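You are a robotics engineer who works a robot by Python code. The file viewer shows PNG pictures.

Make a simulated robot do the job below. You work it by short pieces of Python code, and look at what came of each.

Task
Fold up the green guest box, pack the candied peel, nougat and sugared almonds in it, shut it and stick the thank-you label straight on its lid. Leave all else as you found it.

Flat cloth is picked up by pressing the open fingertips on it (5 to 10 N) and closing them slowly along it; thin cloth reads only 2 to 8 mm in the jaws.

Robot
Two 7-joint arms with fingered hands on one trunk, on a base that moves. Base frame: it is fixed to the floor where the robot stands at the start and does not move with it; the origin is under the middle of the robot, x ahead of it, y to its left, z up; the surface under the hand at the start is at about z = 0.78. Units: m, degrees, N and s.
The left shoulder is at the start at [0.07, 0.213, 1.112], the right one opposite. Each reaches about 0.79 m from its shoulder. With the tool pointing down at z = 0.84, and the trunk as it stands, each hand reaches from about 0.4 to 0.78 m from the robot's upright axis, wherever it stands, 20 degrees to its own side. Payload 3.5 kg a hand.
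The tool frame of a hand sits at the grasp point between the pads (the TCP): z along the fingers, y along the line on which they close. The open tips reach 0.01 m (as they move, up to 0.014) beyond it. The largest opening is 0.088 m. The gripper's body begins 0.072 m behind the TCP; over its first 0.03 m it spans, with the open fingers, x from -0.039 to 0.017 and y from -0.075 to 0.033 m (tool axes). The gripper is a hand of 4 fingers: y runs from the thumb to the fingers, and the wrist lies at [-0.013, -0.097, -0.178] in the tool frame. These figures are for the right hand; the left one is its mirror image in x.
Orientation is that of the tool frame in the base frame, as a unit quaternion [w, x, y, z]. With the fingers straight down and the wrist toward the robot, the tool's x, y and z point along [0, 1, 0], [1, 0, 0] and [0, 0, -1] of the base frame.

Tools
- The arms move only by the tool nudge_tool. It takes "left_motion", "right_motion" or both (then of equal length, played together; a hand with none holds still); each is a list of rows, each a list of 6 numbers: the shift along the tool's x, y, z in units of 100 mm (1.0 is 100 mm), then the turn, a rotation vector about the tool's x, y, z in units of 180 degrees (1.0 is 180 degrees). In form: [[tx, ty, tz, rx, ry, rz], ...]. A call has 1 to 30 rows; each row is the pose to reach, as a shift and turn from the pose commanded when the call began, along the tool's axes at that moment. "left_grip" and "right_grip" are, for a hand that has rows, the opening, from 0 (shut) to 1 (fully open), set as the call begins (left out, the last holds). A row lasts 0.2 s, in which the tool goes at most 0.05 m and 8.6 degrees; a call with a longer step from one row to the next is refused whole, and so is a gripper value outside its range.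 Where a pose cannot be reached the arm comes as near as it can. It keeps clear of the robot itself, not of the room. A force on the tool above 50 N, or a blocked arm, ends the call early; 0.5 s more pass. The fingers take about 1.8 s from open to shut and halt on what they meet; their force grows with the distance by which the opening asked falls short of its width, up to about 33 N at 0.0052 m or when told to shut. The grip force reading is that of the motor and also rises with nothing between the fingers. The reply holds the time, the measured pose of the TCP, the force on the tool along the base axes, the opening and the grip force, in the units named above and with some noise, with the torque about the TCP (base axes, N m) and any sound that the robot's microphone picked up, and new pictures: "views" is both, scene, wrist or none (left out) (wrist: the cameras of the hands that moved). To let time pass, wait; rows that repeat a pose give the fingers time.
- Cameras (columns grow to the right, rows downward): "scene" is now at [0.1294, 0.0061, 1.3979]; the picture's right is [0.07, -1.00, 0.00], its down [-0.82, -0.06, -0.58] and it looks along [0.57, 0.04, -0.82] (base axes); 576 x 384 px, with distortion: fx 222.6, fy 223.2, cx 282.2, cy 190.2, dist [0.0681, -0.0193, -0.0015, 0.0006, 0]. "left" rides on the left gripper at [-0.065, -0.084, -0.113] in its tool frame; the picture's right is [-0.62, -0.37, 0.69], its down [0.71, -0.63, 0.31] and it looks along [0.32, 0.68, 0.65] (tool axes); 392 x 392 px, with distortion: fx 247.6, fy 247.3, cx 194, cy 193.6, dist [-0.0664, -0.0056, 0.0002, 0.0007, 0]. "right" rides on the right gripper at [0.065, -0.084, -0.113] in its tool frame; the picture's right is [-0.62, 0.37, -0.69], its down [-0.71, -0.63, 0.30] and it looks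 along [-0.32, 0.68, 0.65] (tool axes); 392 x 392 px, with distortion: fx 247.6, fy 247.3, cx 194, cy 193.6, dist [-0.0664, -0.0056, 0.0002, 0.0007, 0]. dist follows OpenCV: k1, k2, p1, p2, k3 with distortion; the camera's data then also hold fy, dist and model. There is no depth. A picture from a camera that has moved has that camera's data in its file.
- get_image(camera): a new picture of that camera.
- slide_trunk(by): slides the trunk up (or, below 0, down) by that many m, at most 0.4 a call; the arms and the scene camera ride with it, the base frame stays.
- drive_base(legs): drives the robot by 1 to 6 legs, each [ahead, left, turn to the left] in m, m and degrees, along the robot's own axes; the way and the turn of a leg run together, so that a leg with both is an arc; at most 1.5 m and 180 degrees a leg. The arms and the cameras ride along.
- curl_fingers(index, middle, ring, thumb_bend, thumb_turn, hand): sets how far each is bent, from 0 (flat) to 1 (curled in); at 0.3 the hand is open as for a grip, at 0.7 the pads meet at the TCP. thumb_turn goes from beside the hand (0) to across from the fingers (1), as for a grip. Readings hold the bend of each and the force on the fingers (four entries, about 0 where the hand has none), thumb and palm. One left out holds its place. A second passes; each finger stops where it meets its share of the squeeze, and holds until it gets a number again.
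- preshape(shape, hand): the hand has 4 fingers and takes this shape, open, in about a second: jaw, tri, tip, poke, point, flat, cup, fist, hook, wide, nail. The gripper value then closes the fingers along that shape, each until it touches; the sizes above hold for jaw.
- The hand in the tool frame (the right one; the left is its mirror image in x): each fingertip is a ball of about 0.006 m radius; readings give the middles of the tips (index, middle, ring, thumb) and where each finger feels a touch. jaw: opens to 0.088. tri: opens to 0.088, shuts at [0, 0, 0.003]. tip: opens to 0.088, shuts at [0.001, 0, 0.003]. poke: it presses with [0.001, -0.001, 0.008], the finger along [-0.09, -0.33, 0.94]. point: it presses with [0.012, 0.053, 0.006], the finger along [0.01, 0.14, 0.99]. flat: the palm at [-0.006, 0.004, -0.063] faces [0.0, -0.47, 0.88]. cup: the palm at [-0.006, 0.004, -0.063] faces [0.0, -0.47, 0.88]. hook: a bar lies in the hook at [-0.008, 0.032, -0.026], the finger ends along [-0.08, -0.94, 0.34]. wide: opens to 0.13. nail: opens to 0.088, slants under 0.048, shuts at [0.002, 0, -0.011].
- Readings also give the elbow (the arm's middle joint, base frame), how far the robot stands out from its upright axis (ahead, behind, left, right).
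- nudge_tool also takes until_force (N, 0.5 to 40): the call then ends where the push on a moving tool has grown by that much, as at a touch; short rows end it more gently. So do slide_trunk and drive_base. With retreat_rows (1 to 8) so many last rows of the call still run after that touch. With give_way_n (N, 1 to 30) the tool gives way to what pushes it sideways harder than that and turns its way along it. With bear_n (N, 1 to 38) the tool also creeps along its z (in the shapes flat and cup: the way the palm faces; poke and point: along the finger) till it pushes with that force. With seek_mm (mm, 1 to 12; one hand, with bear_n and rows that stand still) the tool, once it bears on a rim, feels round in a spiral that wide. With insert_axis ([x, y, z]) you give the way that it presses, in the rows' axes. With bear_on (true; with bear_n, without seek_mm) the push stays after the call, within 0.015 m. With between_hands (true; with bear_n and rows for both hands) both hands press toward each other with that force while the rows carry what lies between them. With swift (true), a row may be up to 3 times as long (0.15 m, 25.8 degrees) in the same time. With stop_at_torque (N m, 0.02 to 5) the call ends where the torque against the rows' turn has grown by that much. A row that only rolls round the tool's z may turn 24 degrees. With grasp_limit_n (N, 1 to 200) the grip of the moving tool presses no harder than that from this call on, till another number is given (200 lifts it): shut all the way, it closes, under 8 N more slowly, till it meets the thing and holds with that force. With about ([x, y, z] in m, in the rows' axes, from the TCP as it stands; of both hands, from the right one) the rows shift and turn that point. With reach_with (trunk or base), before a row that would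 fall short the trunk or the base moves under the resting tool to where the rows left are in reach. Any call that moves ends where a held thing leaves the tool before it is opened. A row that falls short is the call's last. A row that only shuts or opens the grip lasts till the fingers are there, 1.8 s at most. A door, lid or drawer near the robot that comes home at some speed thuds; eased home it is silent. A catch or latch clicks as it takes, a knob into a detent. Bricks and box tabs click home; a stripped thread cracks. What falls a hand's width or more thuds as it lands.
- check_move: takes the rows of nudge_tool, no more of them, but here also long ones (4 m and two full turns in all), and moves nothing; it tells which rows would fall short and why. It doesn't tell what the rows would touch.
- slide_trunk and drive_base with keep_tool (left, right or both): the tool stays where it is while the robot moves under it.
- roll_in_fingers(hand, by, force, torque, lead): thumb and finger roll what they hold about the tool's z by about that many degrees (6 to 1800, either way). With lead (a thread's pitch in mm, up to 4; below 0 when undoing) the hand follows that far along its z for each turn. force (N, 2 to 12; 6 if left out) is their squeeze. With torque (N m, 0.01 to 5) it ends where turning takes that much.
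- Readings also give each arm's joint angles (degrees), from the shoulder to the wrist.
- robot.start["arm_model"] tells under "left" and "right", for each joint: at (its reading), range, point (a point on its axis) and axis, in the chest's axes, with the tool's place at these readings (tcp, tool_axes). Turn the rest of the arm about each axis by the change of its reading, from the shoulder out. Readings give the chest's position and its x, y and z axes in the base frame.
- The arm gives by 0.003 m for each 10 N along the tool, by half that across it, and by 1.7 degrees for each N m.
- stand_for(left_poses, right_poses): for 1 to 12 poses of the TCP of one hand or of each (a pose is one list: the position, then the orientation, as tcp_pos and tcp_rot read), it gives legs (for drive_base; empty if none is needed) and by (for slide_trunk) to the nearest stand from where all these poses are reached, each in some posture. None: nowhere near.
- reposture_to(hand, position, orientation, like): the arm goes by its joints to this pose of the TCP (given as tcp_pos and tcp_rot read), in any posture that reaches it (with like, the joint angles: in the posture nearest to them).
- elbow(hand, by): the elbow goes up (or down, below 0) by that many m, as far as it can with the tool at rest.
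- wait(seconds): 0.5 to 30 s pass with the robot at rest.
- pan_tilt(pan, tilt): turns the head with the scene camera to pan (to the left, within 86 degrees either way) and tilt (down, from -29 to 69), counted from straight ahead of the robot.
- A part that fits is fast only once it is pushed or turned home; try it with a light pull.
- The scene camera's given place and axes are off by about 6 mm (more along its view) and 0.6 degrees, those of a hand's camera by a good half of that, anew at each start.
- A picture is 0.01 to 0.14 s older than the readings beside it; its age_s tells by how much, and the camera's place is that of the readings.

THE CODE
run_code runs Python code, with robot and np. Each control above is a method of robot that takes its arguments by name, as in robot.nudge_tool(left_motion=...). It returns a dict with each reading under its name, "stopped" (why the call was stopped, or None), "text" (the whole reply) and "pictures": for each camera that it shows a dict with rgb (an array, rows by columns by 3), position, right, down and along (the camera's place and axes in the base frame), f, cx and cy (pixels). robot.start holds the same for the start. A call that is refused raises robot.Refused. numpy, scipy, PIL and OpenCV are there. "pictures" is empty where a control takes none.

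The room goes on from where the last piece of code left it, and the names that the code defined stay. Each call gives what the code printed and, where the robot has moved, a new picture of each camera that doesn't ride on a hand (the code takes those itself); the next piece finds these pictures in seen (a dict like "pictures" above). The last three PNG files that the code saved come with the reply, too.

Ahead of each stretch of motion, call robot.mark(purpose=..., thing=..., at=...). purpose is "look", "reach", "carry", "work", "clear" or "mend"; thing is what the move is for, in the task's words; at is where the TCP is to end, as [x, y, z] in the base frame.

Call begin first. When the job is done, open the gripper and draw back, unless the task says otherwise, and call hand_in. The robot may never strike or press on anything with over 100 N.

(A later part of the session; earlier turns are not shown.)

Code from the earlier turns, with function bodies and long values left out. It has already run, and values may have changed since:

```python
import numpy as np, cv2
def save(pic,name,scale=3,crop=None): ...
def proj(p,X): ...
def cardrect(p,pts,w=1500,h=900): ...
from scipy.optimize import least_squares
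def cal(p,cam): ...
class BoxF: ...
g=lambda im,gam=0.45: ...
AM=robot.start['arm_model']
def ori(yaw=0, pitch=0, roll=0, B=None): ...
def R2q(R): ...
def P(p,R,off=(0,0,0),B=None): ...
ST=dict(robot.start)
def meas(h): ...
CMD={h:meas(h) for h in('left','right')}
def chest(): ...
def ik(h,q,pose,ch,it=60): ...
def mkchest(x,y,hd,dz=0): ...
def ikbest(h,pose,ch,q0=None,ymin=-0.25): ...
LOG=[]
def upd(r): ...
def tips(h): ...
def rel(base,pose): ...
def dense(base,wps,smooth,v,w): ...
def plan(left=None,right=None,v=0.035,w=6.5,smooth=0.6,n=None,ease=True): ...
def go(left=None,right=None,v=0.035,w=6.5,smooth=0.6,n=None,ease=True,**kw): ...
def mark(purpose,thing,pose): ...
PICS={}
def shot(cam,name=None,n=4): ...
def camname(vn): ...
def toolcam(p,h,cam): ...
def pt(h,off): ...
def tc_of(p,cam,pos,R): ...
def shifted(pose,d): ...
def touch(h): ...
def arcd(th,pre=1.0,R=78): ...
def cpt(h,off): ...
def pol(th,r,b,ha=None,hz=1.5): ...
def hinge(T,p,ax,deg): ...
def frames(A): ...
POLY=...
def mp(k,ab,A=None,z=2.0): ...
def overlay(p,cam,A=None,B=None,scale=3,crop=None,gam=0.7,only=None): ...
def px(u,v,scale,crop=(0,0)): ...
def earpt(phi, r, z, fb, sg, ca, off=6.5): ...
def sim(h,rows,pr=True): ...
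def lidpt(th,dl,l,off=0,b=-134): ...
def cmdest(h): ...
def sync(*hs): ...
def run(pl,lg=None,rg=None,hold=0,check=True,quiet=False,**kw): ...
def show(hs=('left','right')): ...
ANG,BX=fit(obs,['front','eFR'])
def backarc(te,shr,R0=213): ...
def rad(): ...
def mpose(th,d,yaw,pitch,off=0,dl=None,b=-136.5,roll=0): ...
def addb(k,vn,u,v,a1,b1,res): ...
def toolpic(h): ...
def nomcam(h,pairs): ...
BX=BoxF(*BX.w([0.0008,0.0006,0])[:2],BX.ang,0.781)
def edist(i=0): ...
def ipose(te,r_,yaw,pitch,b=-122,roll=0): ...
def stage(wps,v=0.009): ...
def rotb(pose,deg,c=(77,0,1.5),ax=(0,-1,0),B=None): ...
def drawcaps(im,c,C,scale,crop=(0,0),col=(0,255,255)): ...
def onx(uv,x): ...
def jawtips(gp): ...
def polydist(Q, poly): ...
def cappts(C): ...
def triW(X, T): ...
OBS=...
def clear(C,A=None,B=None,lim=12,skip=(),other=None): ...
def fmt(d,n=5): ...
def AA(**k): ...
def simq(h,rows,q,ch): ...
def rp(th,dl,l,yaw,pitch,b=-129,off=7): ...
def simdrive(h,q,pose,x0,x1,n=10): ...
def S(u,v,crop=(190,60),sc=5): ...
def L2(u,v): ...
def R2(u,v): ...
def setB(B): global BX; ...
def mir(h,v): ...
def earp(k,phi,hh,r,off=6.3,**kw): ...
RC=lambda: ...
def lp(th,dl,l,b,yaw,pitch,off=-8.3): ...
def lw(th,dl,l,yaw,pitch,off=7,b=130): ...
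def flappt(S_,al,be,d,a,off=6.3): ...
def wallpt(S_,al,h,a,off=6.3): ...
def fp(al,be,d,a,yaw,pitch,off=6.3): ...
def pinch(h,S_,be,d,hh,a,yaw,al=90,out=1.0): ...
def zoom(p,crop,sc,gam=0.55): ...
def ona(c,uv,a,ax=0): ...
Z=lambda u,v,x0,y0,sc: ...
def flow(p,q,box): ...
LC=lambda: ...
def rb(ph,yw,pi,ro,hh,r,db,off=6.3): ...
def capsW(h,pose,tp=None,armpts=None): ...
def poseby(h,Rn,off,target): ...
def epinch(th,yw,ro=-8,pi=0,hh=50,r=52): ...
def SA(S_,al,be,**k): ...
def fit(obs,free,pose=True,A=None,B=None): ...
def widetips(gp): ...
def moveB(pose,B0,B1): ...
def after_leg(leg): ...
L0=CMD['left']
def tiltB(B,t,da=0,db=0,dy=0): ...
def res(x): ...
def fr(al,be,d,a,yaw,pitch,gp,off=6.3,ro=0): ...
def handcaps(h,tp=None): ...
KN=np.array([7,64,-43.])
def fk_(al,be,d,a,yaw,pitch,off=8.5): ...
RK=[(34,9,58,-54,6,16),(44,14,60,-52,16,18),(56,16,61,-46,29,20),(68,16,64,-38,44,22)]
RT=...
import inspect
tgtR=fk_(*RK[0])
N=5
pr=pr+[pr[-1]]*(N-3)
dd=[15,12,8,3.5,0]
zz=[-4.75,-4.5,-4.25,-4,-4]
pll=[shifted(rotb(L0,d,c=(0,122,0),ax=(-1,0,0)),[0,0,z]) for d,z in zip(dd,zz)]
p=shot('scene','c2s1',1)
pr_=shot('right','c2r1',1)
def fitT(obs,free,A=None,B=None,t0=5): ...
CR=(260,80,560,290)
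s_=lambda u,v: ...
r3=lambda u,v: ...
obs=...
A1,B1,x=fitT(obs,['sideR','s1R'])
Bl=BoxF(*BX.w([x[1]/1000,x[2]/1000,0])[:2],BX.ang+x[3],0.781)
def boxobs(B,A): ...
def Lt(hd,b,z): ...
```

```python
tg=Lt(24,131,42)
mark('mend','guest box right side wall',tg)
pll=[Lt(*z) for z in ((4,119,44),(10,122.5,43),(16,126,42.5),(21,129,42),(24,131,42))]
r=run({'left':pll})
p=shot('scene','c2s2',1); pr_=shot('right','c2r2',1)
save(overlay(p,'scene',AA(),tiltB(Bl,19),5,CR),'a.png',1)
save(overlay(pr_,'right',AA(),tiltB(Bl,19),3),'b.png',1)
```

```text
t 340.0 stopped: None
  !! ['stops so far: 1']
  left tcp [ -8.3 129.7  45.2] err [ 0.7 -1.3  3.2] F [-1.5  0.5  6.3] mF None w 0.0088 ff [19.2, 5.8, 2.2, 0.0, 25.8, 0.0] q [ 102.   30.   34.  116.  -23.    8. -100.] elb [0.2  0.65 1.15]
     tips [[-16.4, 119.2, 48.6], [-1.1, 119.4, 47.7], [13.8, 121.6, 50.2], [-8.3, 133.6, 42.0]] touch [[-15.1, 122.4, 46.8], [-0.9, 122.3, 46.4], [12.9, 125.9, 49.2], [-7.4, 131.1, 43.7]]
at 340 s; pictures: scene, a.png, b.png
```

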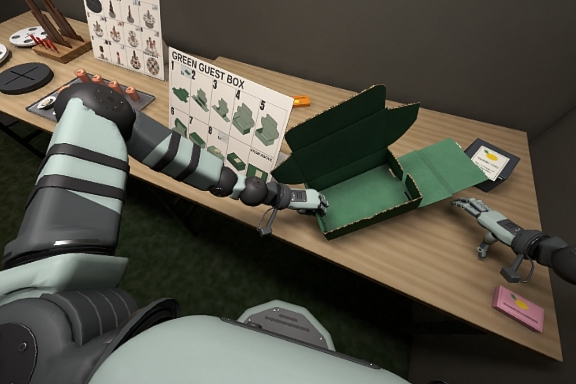

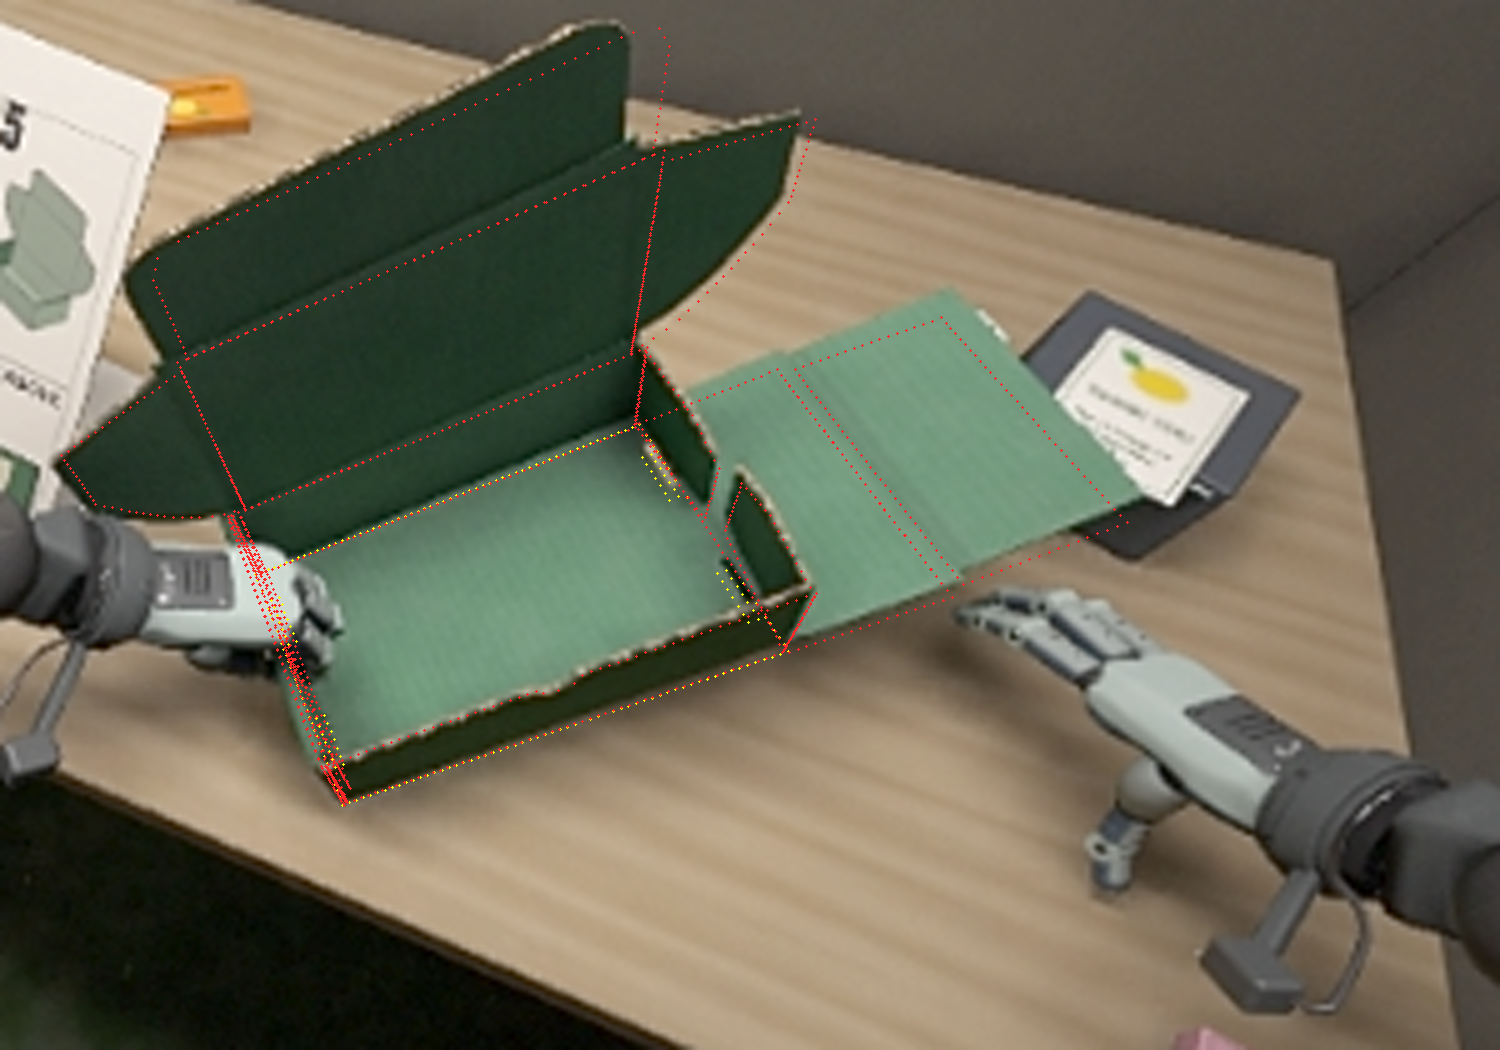

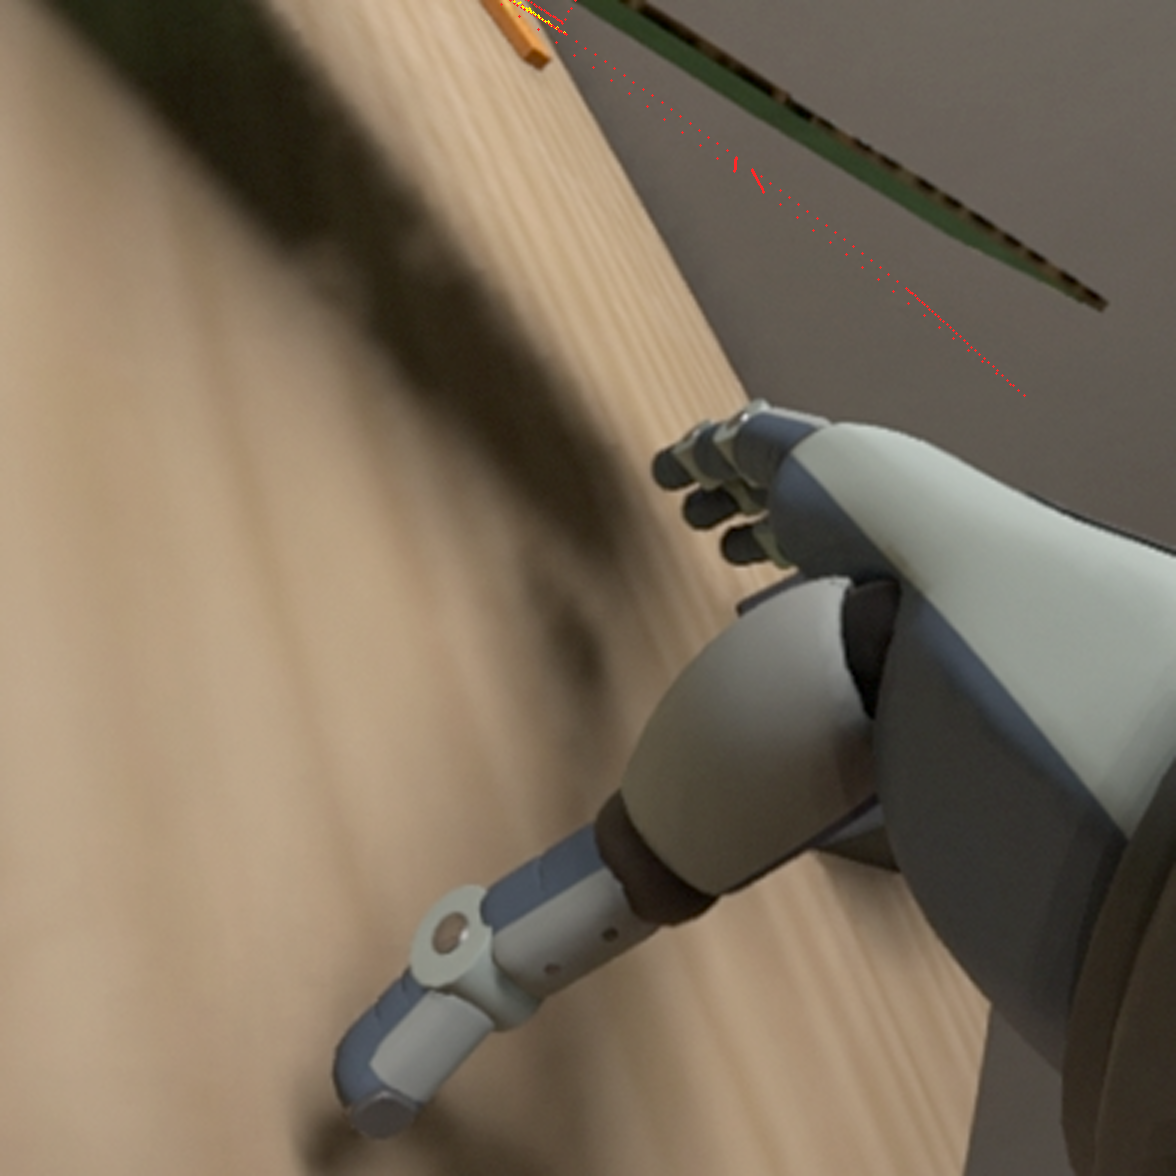

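```python
obs=[(p,'scene','front',(-155,117.5),s_(333,763)),(p,'scene','base',(-77,120,0),s_(345,802)),(p,'scene','front',(-155,-117.5),s_(810,585)),(p,'scene','base',(-77,-120,0),s_(795,637)),
(p,'scene','back',(156,-117.5),s_(640,343)),(p,'scene','s2R',(70.5,-281),s_(948,287)),(p,'scene','s2R',(-70.5,-281),s_(1146,494)),(p,'scene','sideR',(-77.5,-198),s_(962,577)),(p,'scene','wingR',(274,-179),s_(801,112)),(p,'scene','wingL',(274,179),s_(55,462)),
(pr_,'right','s2R',(-70.5,-281),r3(1106,303))]
A1,B1,x=fitT(obs,['sideR'],B=Bl,t0=20)
Bl2=BoxF(*Bl.w([x[1]/1000,x[2]/1000,0])[:2],Bl.ang+x[3],0.781); print(Bl2.o,Bl2.ang)
for k,ab in (('s2R',(-70.5,-281)),('s2R',(-72,-255)),('sideR',(-77.5,-198)),('base',(-77,-120)),('base',(77,-120)),('base',(-77,120)),('base',(77,120))):
    print(k,ab,(BX.b(B1.w(mp(k,ab,A1)/1000))*1000).round(1))
BXold=BX; setB(Bl2)
print('KN now',pt('right',KN),'L',pt('left',[0,0,0]))
R=CMD['right'][1]; print((BX.R.T@R).round(2))
# left press pose options
for bb,pit in ((35,-10),(35,-15),(25,-10),(45,-20)):
    po=P([-5,bb,9],ori(-90,pit),jawtips(0)[1]*np.array([0,0,1]))
    o=sim('left',plan(left=[shifted(po,[0,30,90]),po])['left'])
    print(bb,pit,fmt(clear(capsW('left',po,jawtips(0.05),o[-1][2]),AA(),BX,lim=25,skip=('base','table')),6))
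```

```text
fit {'sideR': 5.7} tilt,da,db,dyaw [20.4  1.4 -1.2  0.6] res [1.5 0.5 1.  1.3 0.8 0.6 0.7 0.5 0.8 0.1 0.1]
[0.44951548 0.20426454 0.781     ] 39.0327418394153
s2R (-70.5, -281) [[ -31.9 -262.2  156.4]]
s2R (-72, -255) [[ -35.7 -239.1  145. ]]
sideR (-77.5, -198) [[ -46.3 -188.7  120. ]]
base (-77, -120) [[ -52.8 -118.9   85.7]]
base (77, -120) [[ 100.4 -103.5   85.7]]
base (-77, 120) [[-75.3 105.    2.2]]
base (77, 120) [[ 78.  120.3   2.2]]
KN now [ -90.2 -224.2   83. ] L [ -7.9 138.7  45.2]
[[-0.    0.96  0.28]
 [ 1.    0.    0.  ]
 [-0.    0.28 -0.96]]
left sim: maxerr 0.0001 minmargin 13 elbow y range 0.449 0.635 end q [108. -10.  43.  81.  20.  -8. -51.]
35 -10 lid/fore1:17 wingL/fore1:18 tuck/fore1:20 lid/wrist:20 wingL/wrist:20 tuck/wrist:24
left sim: maxerr 0.0003 minmargin 10 elbow y range 0.431 0.636 end q [108. -13.  43.  76.  24. -14. -50.]
35 -15 lid/fore1:17 lid/wrist:20 tuck/fore1:20 tuck/wrist:22 wingL/fore1:22
left sim: maxerr 0.0001 minmargin 12 elbow y range 0.442 0.635 end q [107. -11.  44.  78.  20.  -9. -51.]
25 -10 lid/fore1:17 tuck/fore1:20 lid/wrist:20 wingL/fore1:20 wingL/wrist:23 tuck/wrist:24
left sim: maxerr 0.0003 minmargin 7 elbow y range 0.42 0.636 end q [108. -16.  42.  73.  27. -20. -50.]
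45 -20 lid/fore1:17 tuck/fore1:19 lid/wrist:19 tuck/wrist:21
at 340 s; pictures: none, as the robot has not moved
```

```python
G3=0.28; JT=jawtips(G3); print(JT)
for yw,bb,pit,aa in ((-75,25,0,-12),(-70,25,0,-15),(-80,30,0,-12),(-75,35,-2,-12)):
    po=P([aa,bb,2+6],ori(yw,pit),[0,0,JT[1][2]])
    o=sim('left',plan(left=[shifted(po,[0,30,90]),po])['left'])
    CLp=capsW('left',po,JT,o[-1][2])
    print(yw,bb,pit,fmt(clear(CLp,AA(),BX,lim=28,skip=('base','table')),6))
    print('   vs flap',[fmt(clear(CLp,SA('R',90,be),BX,lim=40,skip=[k for k in list(POLY)+list(OBS) if k!='s2R']),1) for be in (60,90,110,130)])
    print('   vs right',[fmt(clear(capsW('right',fr(*z),widetips(z[6])),AA(),BX,lim=40,skip=list(POLY)+list(OBS),other=CLp),1) for z in RT[2:]])
U=P([-40,-232,92],ori(6,23),KN); rows=plan(right=[U])['right']; o=sim('right',rows)
for t in (20,17,14): print(t,fmt(clear(capsW('right',U,None,o[-1][2]),AA(sideR=5.7),tiltB(BX,t),lim=25),6))
print('level',fmt(clear(capsW('right',U,None,o[-1][2]),SA('R',39,9),BX,lim=25),6), o[-1][2][3:6,1].min())
```

```text
[[  5.     18.04    4.736]
 [ -9.     18.32    5.016]
 [-23.     18.32    2.016]
 [  0.    -19.04    4.456]]
left sim: maxerr 0.0000 minmargin 16 elbow y range 0.462 0.637 end q [106.  -7.  47.  91.  22.  14. -38.]
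-75 25 0 
   vs flap ['', 's2R/palm:26', 's2R/idx1:27', 's2R/idx1:39']
   vs right ['', 'other palm/idx3:54', 'other palm/idx3:36']
left sim: maxerr 0.0000 minmargin 15 elbow y range 0.455 0.639 end q [106.  -8.  48.  91.  26.  16. -32.]
-70 25 0 
   vs flap ['', 's2R/palm:26', 's2R/idx1:27', 's2R/idx1:39']
   vs right ['', 'other palm/idx3:54', 'other palm/idx3:36']
left sim: maxerr 0.0000 minmargin 18 elbow y range 0.471 0.636 end q [107.  -5.  46.  91.  18.  11. -44.]
-80 30 0 
   vs flap ['', 's2R/palm:30', 's2R/idx1:32', '']
   vs right ['', '', 'other palm/idx3:41']
left sim: maxerr 0.0000 minmargin 16 elbow y range 0.463 0.638 end q [108.  -7.  46.  92.  23.  12. -37.]
-75 35 -2 
   vs flap ['', 's2R/palm:33', 's2R/idx1:36', '']
   vs right ['', '', 'other palm/idx3:44']
right sim: maxerr 0.0000 minmargin 46 elbow y range -0.177 -0.166 end q [110.  57.   7.  79. -38. -17. -76.]
20 table/th3:6 table/th2:18
17 table/th3:6 s2R/palm:16 s2R/idx1:17 s2R/idx2:18 table/th2:18 s2R/mid1:23
14 s2R/idx1:-2 s2R/idx2:-1 s2R/palm:-0 s2R/mid1:3 s2R/mid2:4 table/th3:6
level s2R/idx1:-1 s2R/idx2:-0 s2R/palm:2 table/th3:6 s2R/mid1:10 s2R/mid2:11 -0.18670267144352112
at 340 s; pictures: none, as the robot has not moved
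```

```python
U=P([-42,-232,92],ori(12,24),KN)
pr=plan(right=[U],v=0.03)['right']; o=sim('right',pr)
print(len(pr),[fmt(clear(capsW('right',U,None,o[-1][2]),A,B,lim=25),6) for A,B in ((AA(sideR=5.7),tiltB(BX,14)),(SA('R',39,9),BX))], o[-1][2][3:6,1].min())
def Lt(hd,b,z): 
    po=rotb(L0,hd,c=(0,122,0),ax=(-1,0,0),B=BXold); return (BX.w(np.array([-8.5,b,z])/1000),po[1])
c=CMD['left']; print(cpt('left',[0,0,0]))
pll=[c]*len(pr)+[Lt(20,137,42.5),Lt(15,134,43.5),Lt(11,132,45)]
pr=pr+[U]*3
mark('work','guest box right side wall',U)
r=run({'left':pll,'right':pr})
p=shot('scene','c2s3',1); pr_=shot('right','c2r3',1)
save(overlay(p,'scene',SA('R',14,4),tiltB(BX,11),5,CR),'a.png',1)
save(overlay(pr_,'right',SA('R',14,4),tiltB(BX,11),3),'b.png',1)
```

```text
right sim: maxerr 0.0003 minmargin 41 elbow y range -0.179 -0.163 end q [103.  57.  12.  71. -43. -26. -75.]
4 ['s2R/idx1:-2 s2R/idx2:-1 s2R/palm:2 s2R/mid1:3 s2R/mid2:4 table/th3:4', 's2R/idx1:-1 s2R/idx2:-0 table/th3:4 s2R/palm:6 s2R/mid1:10 s2R/idx3:10'] -0.20001262823657942
[ -8.463989   140.05113811  42.        ]
t 341.7 stopped: None
  !! ['stops so far: 1']
  left tcp [ -6.8 130.2  46.2] err [ 1.7 -1.8  1.2] F [-1.2  0.7  5.3] mF None w 0.0087 ff [18.3, 5.1, 1.4, 0.0, 24.9, 0.0] q [111.  22.  36. 114.  -8.   8. -84.] elb [0.22 0.61 1.19]
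     tips [[-16.0, 120.1, 47.2], [-0.7, 118.9, 46.3], [14.3, 119.0, 49.1], [-6.4, 136.2, 44.3]] touch [[-14.6, 123.3, 45.7], [-0.4, 123.4, 45.6], [14.2, 124.1, 48.6], [-6.8, 132.8, 45.1]]
  right tcp [ -79.2 -247.3   26.7] err [1.4 0.1 0. ] F [-0.3 -0.2 -0.9] mF None w 0.1295 ff [0.6, 0.0, 0.1, 0.0, 0.0, 0.0] q [104.  57.  11.  71. -43. -25. -75.] elb [ 0.25 -0.16  1.13]
     tips [[-22.0, -230.3, 67.2], [-17.3, -243.9, 67.5], [-16.0, -257.3, 67.8], [-147.4, -261.7, 10.9]] touch [[-73.8, -234.8, 100.5], None, None, None]
at 342 s; pictures: scene, a.png, b.png
```

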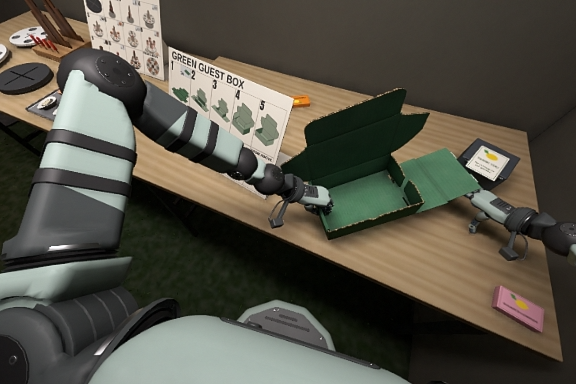

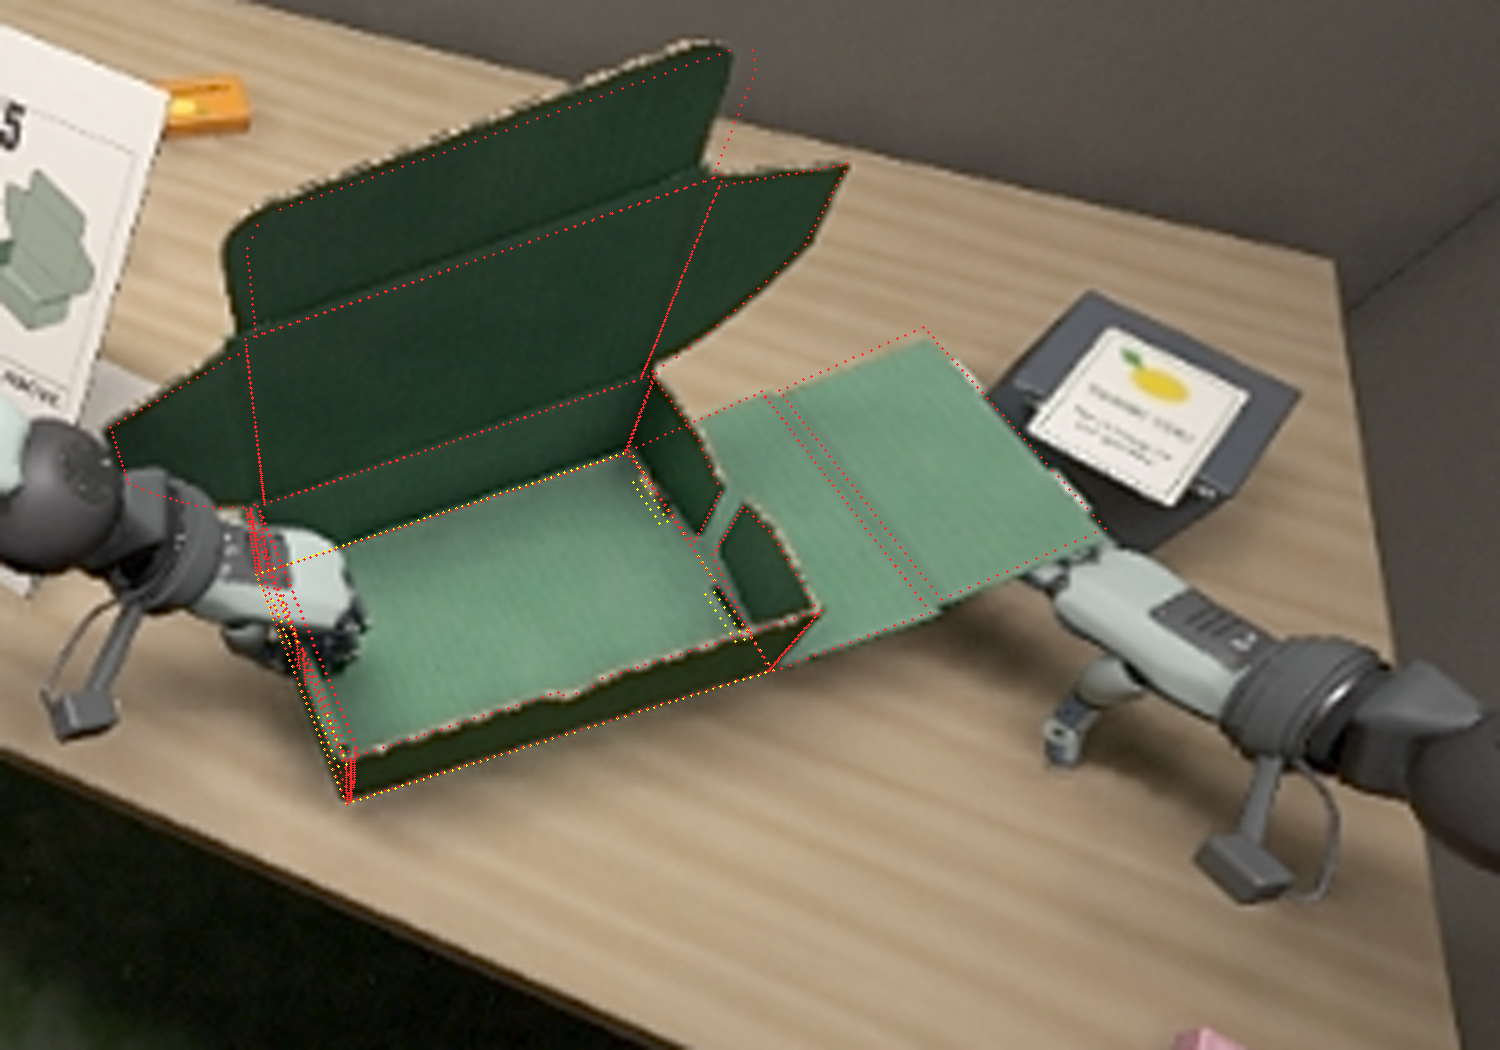

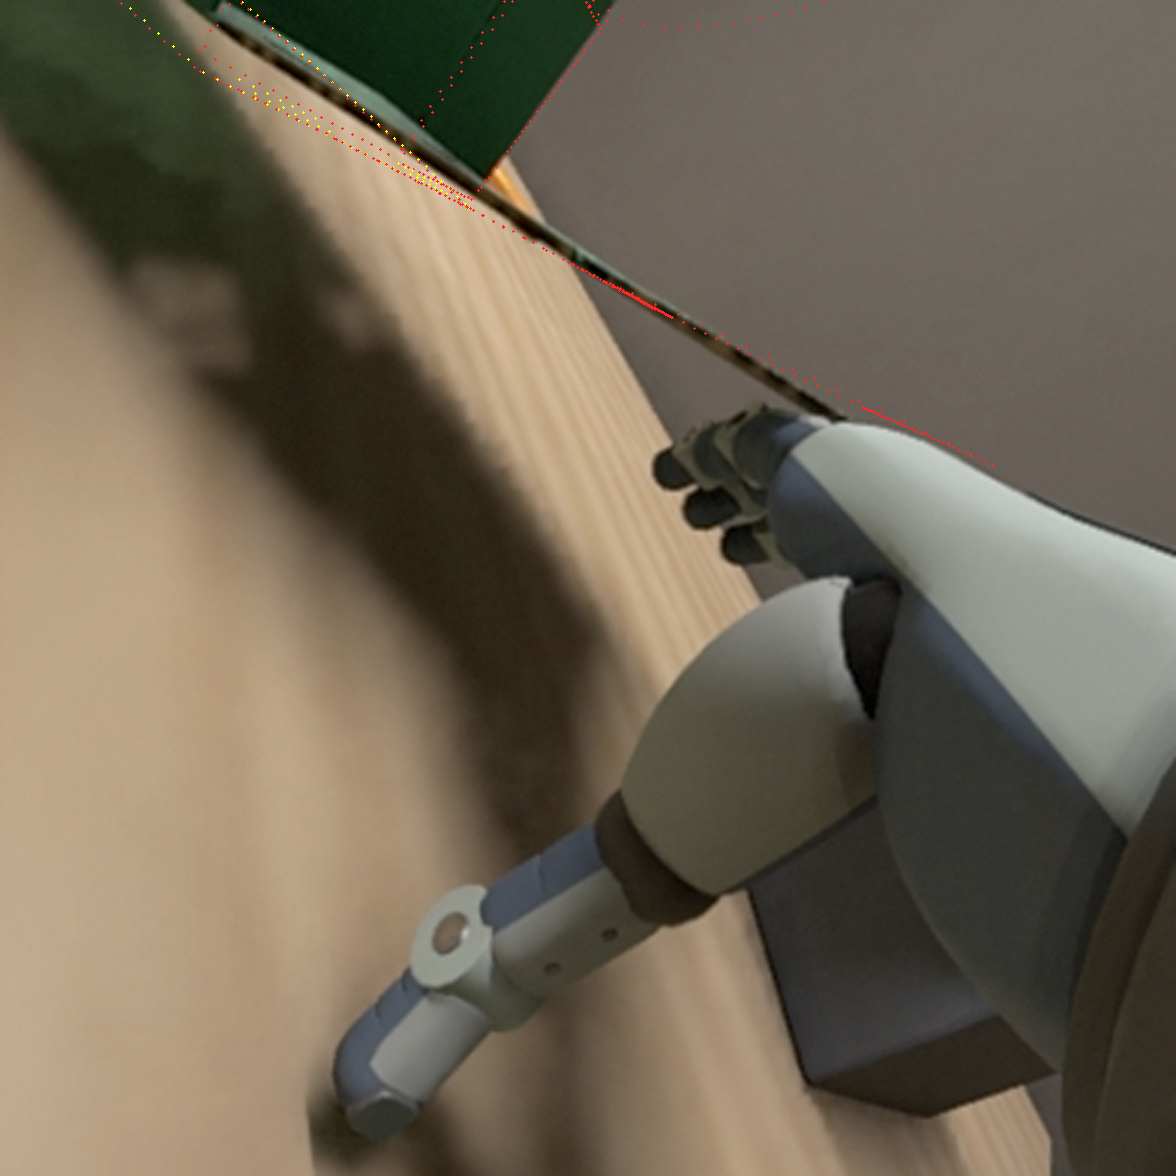

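```python
po=P([-12,30,8],ori(-78,0),[0,0,JT[1][2]])
mark('reach','guest box base (hold it down)',po)
r=run({'left':[Lt(11,130,47),Lt(10,130,49),Lt(9,130,54)]},lg=G3)
p=shot('scene','c2s4',1); pl_=shot('left','c2l4',1)
save(overlay(p,'scene',SA('R',14,4),tiltB(BX,11),5,CR),'a.png',1)
save(g(pl_['rgb'],0.6),'b.png',3)
print(ST['right_finger forces'],touch('right'))
```

```text
t 342.7 stopped: None
  !! ['stops so far: 1']
  left tcp [ -8.2 130.1  55. ] err [0.3 0.1 1. ] F [-0.5  0.   0.1] mF None w 0.0233 ff [0.7, 0.1, 0.0, 0.1, 0.4, 0.1] q [113.  20.  37. 114.  -5.   7. -80.] elb [0.21 0.6  1.2 ]
     tips [[-17.7, 111.7, 55.4], [-3.2, 112.4, 56.1], [11.9, 112.3, 58.4], [-6.4, 144.1, 51.5]] touch [[-17.7, 117.2, 52.6], None, None, [-6.8, 137.3, 52.7]]
[0.2, 0.0, 0.0, 0.0, 0.2, 0.0] None
at 343 s; pictures: scene, a.png, b.png
```

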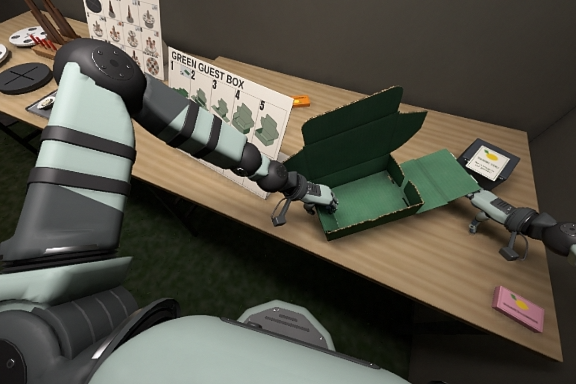

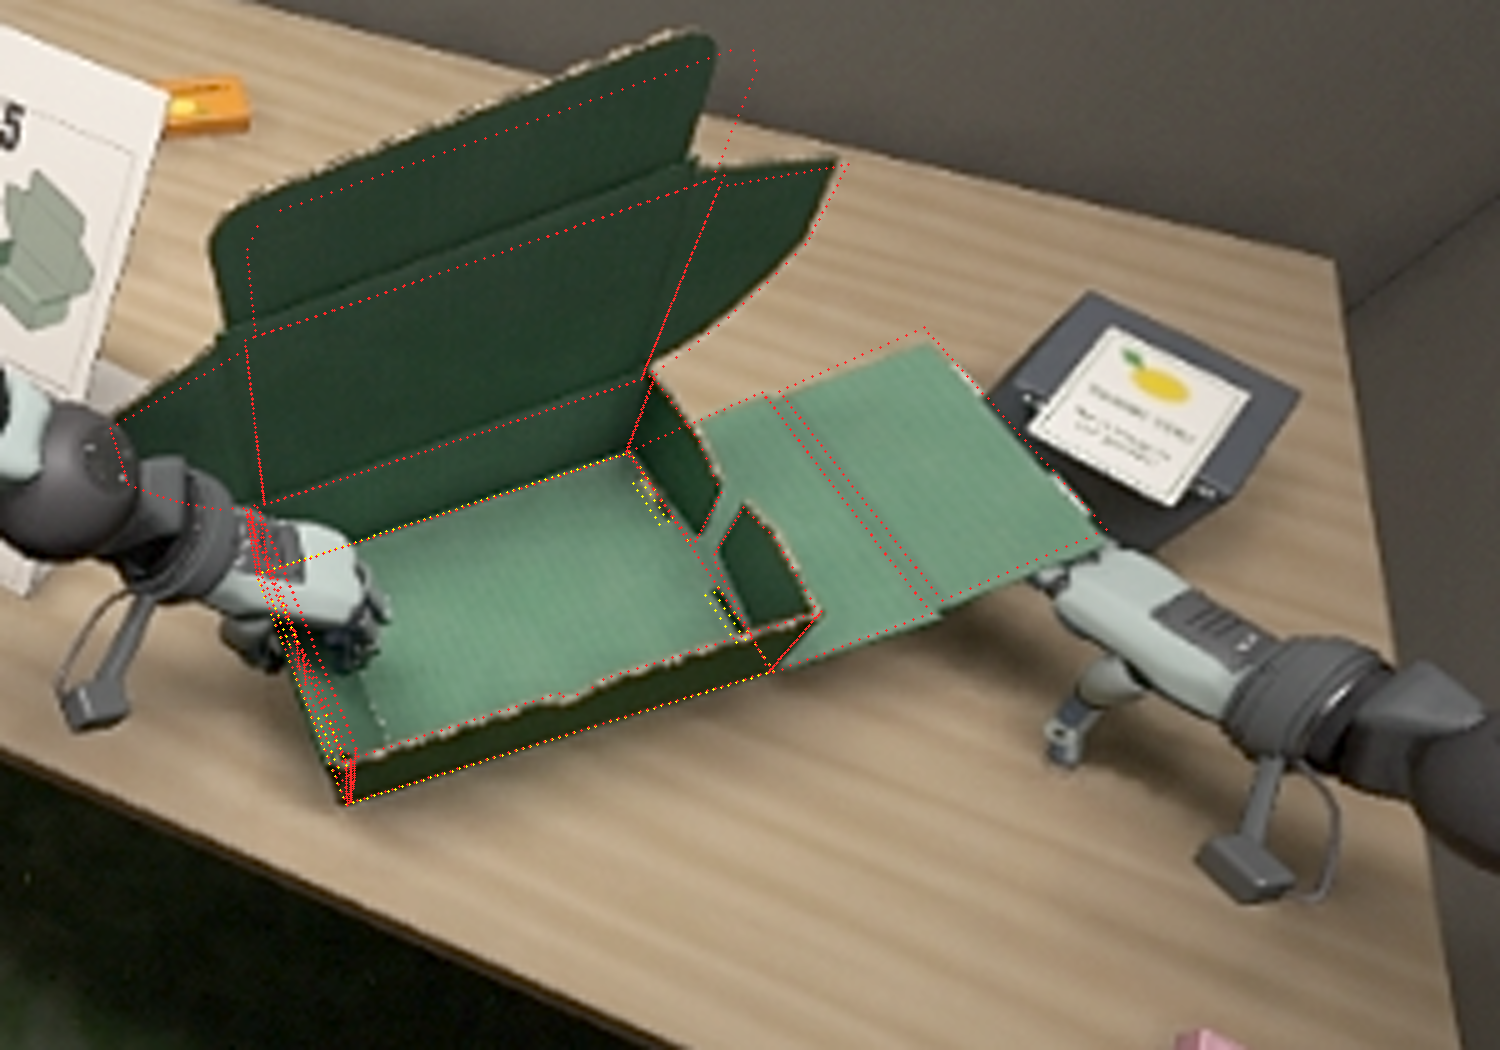

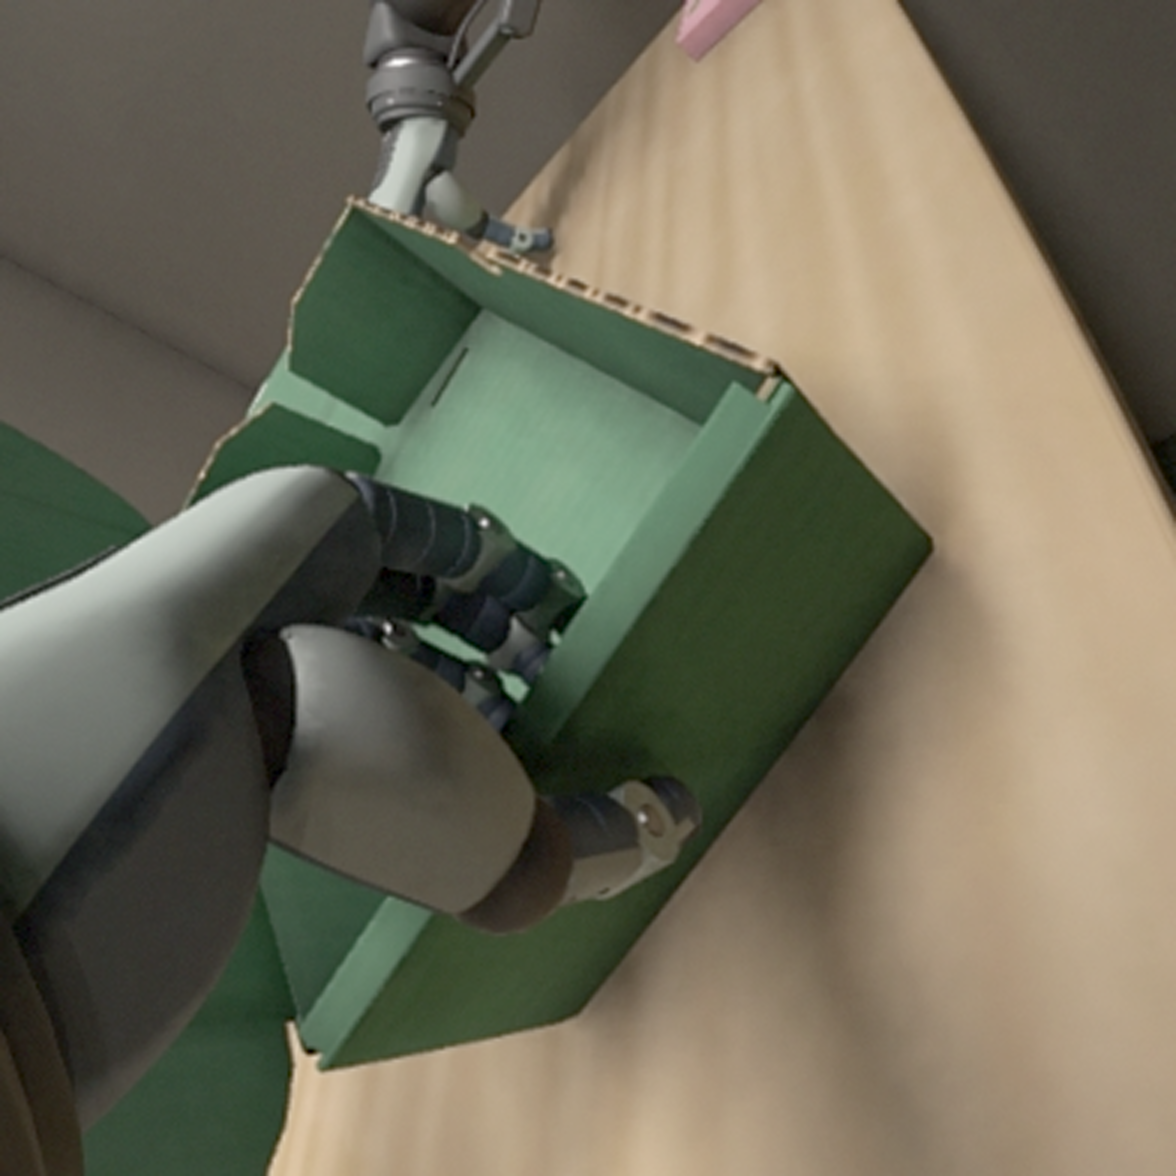

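```python
print(list(PICS.keys()))
ims=[zoom(PICS[k],(310,175,360,245),10,0.6) for k in ('c2s0','c2s1','c2s2','c2s4')]
save(np.hstack(ims),'a.png',1)
ims=[zoom(PICS[k],(150,90,330,270),5,0.6) for k in ('c2l0','c2l4')]
save(np.hstack(ims),'b.png',1)
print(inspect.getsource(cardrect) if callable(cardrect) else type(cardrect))
```

```text
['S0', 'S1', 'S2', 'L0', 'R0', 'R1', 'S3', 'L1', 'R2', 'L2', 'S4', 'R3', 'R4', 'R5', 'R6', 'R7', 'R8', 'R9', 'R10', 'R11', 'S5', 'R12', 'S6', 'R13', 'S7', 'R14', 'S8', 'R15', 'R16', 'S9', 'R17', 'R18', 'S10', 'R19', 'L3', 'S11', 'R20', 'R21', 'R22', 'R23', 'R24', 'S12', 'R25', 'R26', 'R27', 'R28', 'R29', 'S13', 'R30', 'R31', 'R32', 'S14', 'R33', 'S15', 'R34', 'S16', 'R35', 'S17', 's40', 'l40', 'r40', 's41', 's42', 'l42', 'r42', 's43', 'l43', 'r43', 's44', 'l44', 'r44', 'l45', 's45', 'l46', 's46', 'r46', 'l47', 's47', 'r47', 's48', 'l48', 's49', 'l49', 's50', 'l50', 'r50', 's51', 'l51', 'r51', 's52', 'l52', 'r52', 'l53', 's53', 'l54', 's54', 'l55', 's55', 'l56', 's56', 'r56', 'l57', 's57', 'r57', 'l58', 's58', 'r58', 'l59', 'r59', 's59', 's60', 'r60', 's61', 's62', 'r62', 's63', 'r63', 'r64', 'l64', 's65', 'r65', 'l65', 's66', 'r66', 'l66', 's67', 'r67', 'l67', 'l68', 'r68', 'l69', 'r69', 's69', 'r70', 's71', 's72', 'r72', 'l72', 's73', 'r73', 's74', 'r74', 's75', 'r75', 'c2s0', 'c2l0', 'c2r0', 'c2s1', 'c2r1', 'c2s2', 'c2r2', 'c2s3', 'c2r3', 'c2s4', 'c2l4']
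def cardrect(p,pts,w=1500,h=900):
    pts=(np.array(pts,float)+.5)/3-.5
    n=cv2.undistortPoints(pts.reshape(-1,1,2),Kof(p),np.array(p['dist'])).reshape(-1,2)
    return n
at 343 s; pictures: a.png, b.png
```

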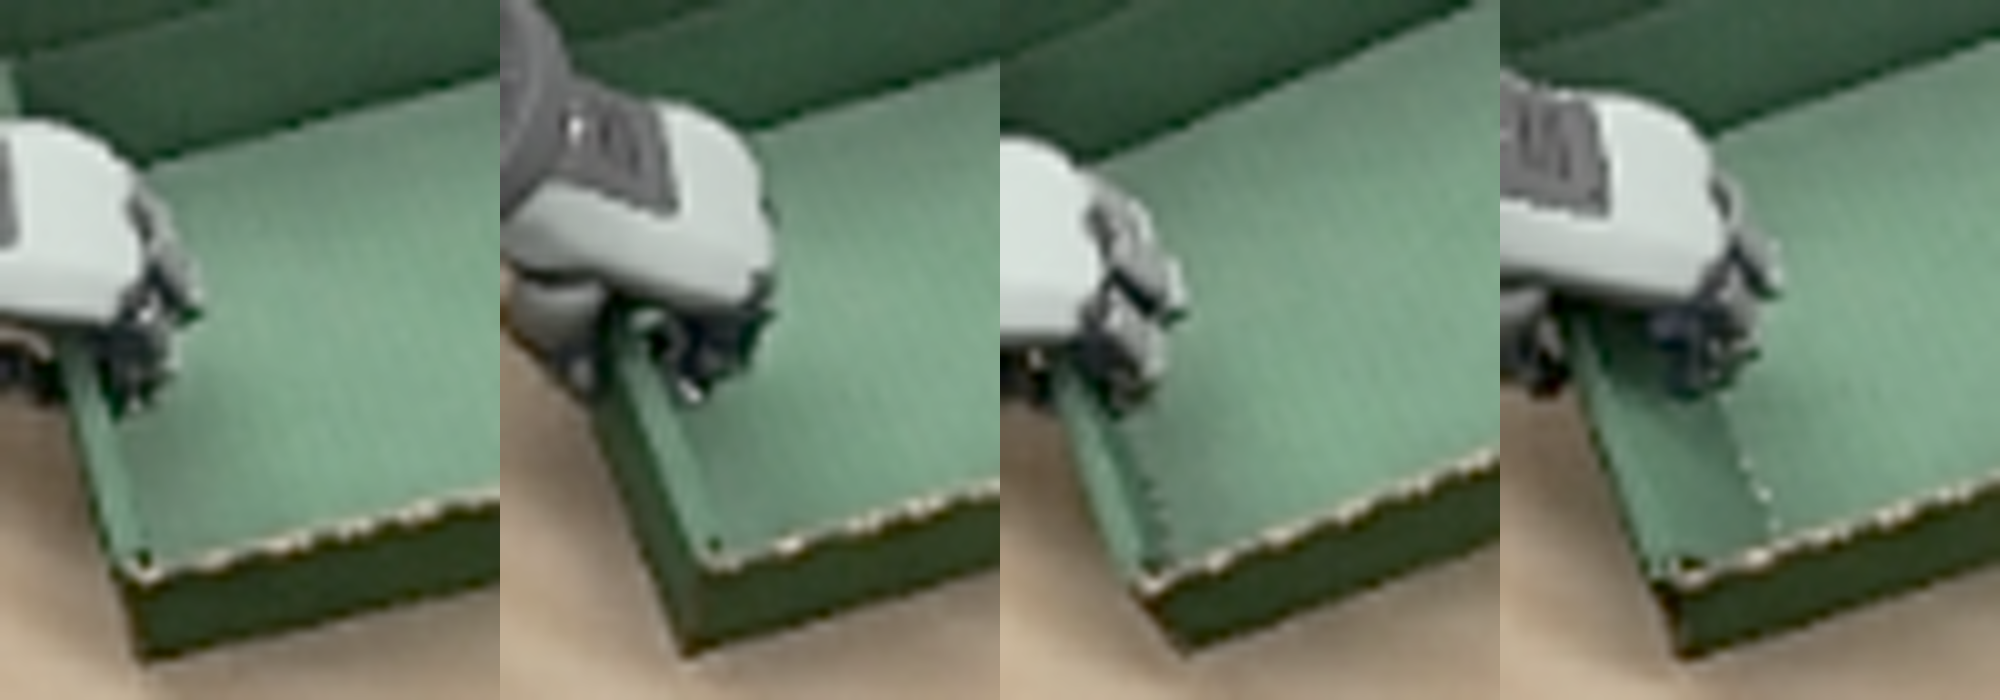

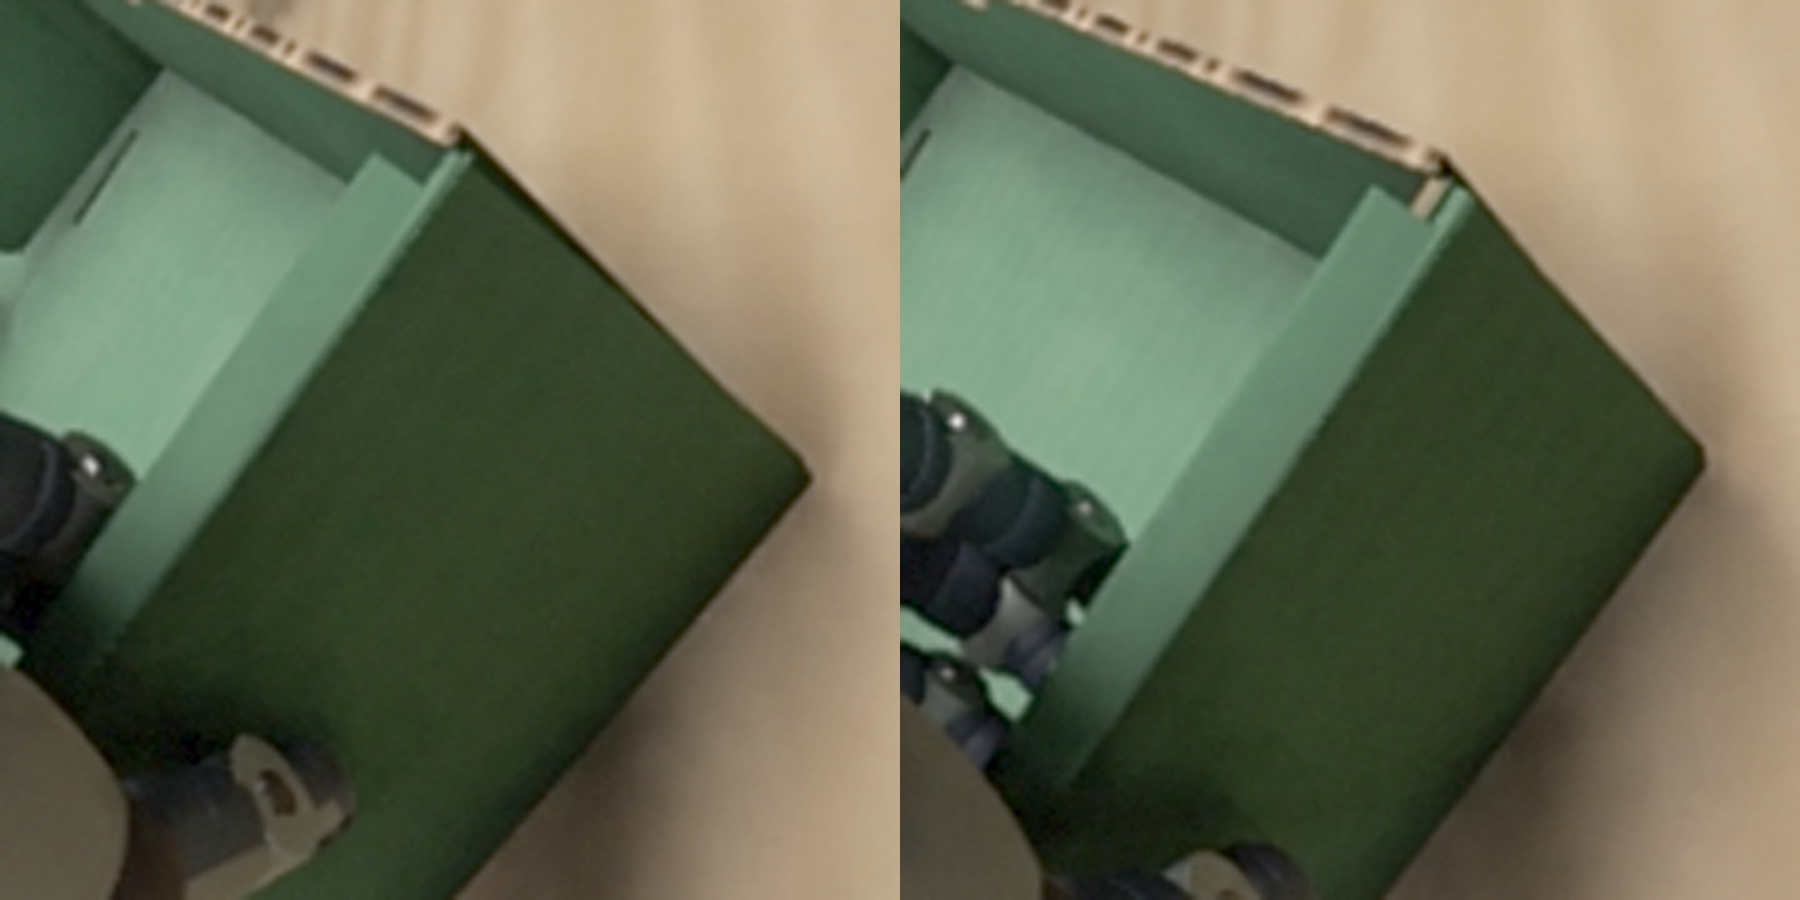

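```python
ks=['r56','r57','r58','r59','r60','r62']
ims=[cv2.putText(cv2.resize(g(PICS[k]['rgb'],0.6),None,fx=1.7,fy=1.7,interpolation=cv2.INTER_CUBIC).copy(),k,(10,30),0,1,(255,255,0),2) for k in ks]
save(np.vstack([np.hstack(ims[:3]),np.hstack(ims[3:])]),'a.png',1)
ks=['l56','l57','l58','l59','l64','l65']
ims=[cv2.putText(cv2.resize(g(PICS[k]['rgb'],0.6),None,fx=1.7,fy=1.7,interpolation=cv2.INTER_CUBIC).copy(),k,(10,30),0,1,(255,255,0),2) for k in ks]
save(np.vstack([np.hstack(ims[:3]),np.hstack(ims[3:])]),'b.png',1)
for i,l in enumerate(LOG):
    t=l.get('text','')
    ex=[x for x in t.split('\n') if 'sound' in x or 'click' in x or 'heard' in x]
    if ex: print(i,l['time_s'],ex)
print(LOG[-1]['text'])
```

```text
time_s: 342.7
left_tcp_pos: [0.3612, 0.3001, 0.836]
left_tcp_rot: [0.088, 0.969, 0.229, 0.03]
left_ft_force: [-0.4, -0.3, 0.1]
left_ft_torque: [-0.01, -0.03, 0.02]
left_grip_width: 0.0233
left_gripper_force: 0.1
left_shape: jaw
left_bend: [0.59, 0.62, 0.65, 0.61, 1.0]
left_finger forces: [0.7, 0.1, 0.0, 0.1, 0.4, 0.1]
left_fingertips: [[-0.0053, 0.0197, 0.0032], [0.0087, 0.0161, 0.0021], [0.0235, 0.0134, -0.0005], [-0.0013, -0.0145, 0.0008]]
left_touch: [[-0.0065, 0.0139, 0.0049], -, -, [-0.0002, -0.0077, 0.0009]]
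left_joint angles: [113.0, 20.3, 37.0, 114.5, -5.1, 7.2, -80.2]
left_elbow: [0.2141, 0.6034, 1.205]
right_tcp_pos: [0.544, -0.0379, 0.8078]
right_tcp_rot: [0.069, 0.325, 0.923, 0.194]
right_ft_force: [0.0, 0.8, -0.8]
right_ft_torque: [-0.02, -0.02, 0.03]
right_grip_width: 0.1295
right_gripper_force: 0.1
right_shape: wide
right_bend: [0.13, 0.15, 0.12, 0.0, 1.0]
right_finger forces: [0.2, 0.0, 0.0, 0.0, 0.2, 0.0]
right_fingertips: [[0.0045, 0.0708, -0.0131], [-0.0098, 0.0725, -0.0126], [-0.0232, 0.0712, -0.0135], [0.0003, -0.0702, -0.0136]]
right_joint angles: [104.1, 57.1, 10.8, 71.5, -43.0, -25.3, -75.0]
right_elbow: [0.2487, -0.162, 1.1291]
left joints allow a turn about the tool's z of: [120.0, -160.0]
trunk travel left (down, up): [-0.68, 0.16]
robot x, y, heading: [-0.067, 0.248, 10.4]
stands out: [0.618, 0.265, 0.367, 0.579]
chest position: [-0.0616, 0.2459, 1.1165]
chest axes: [[0.9841, 0.1774, -0.0032], [-0.1774, 0.9841, 0.0015], [0.0034, -0.0009, 1.0]]
head pan, tilt: [14.0, 58.1]
stops so far: 1
at 343 s; pictures: a.png, b.png
```

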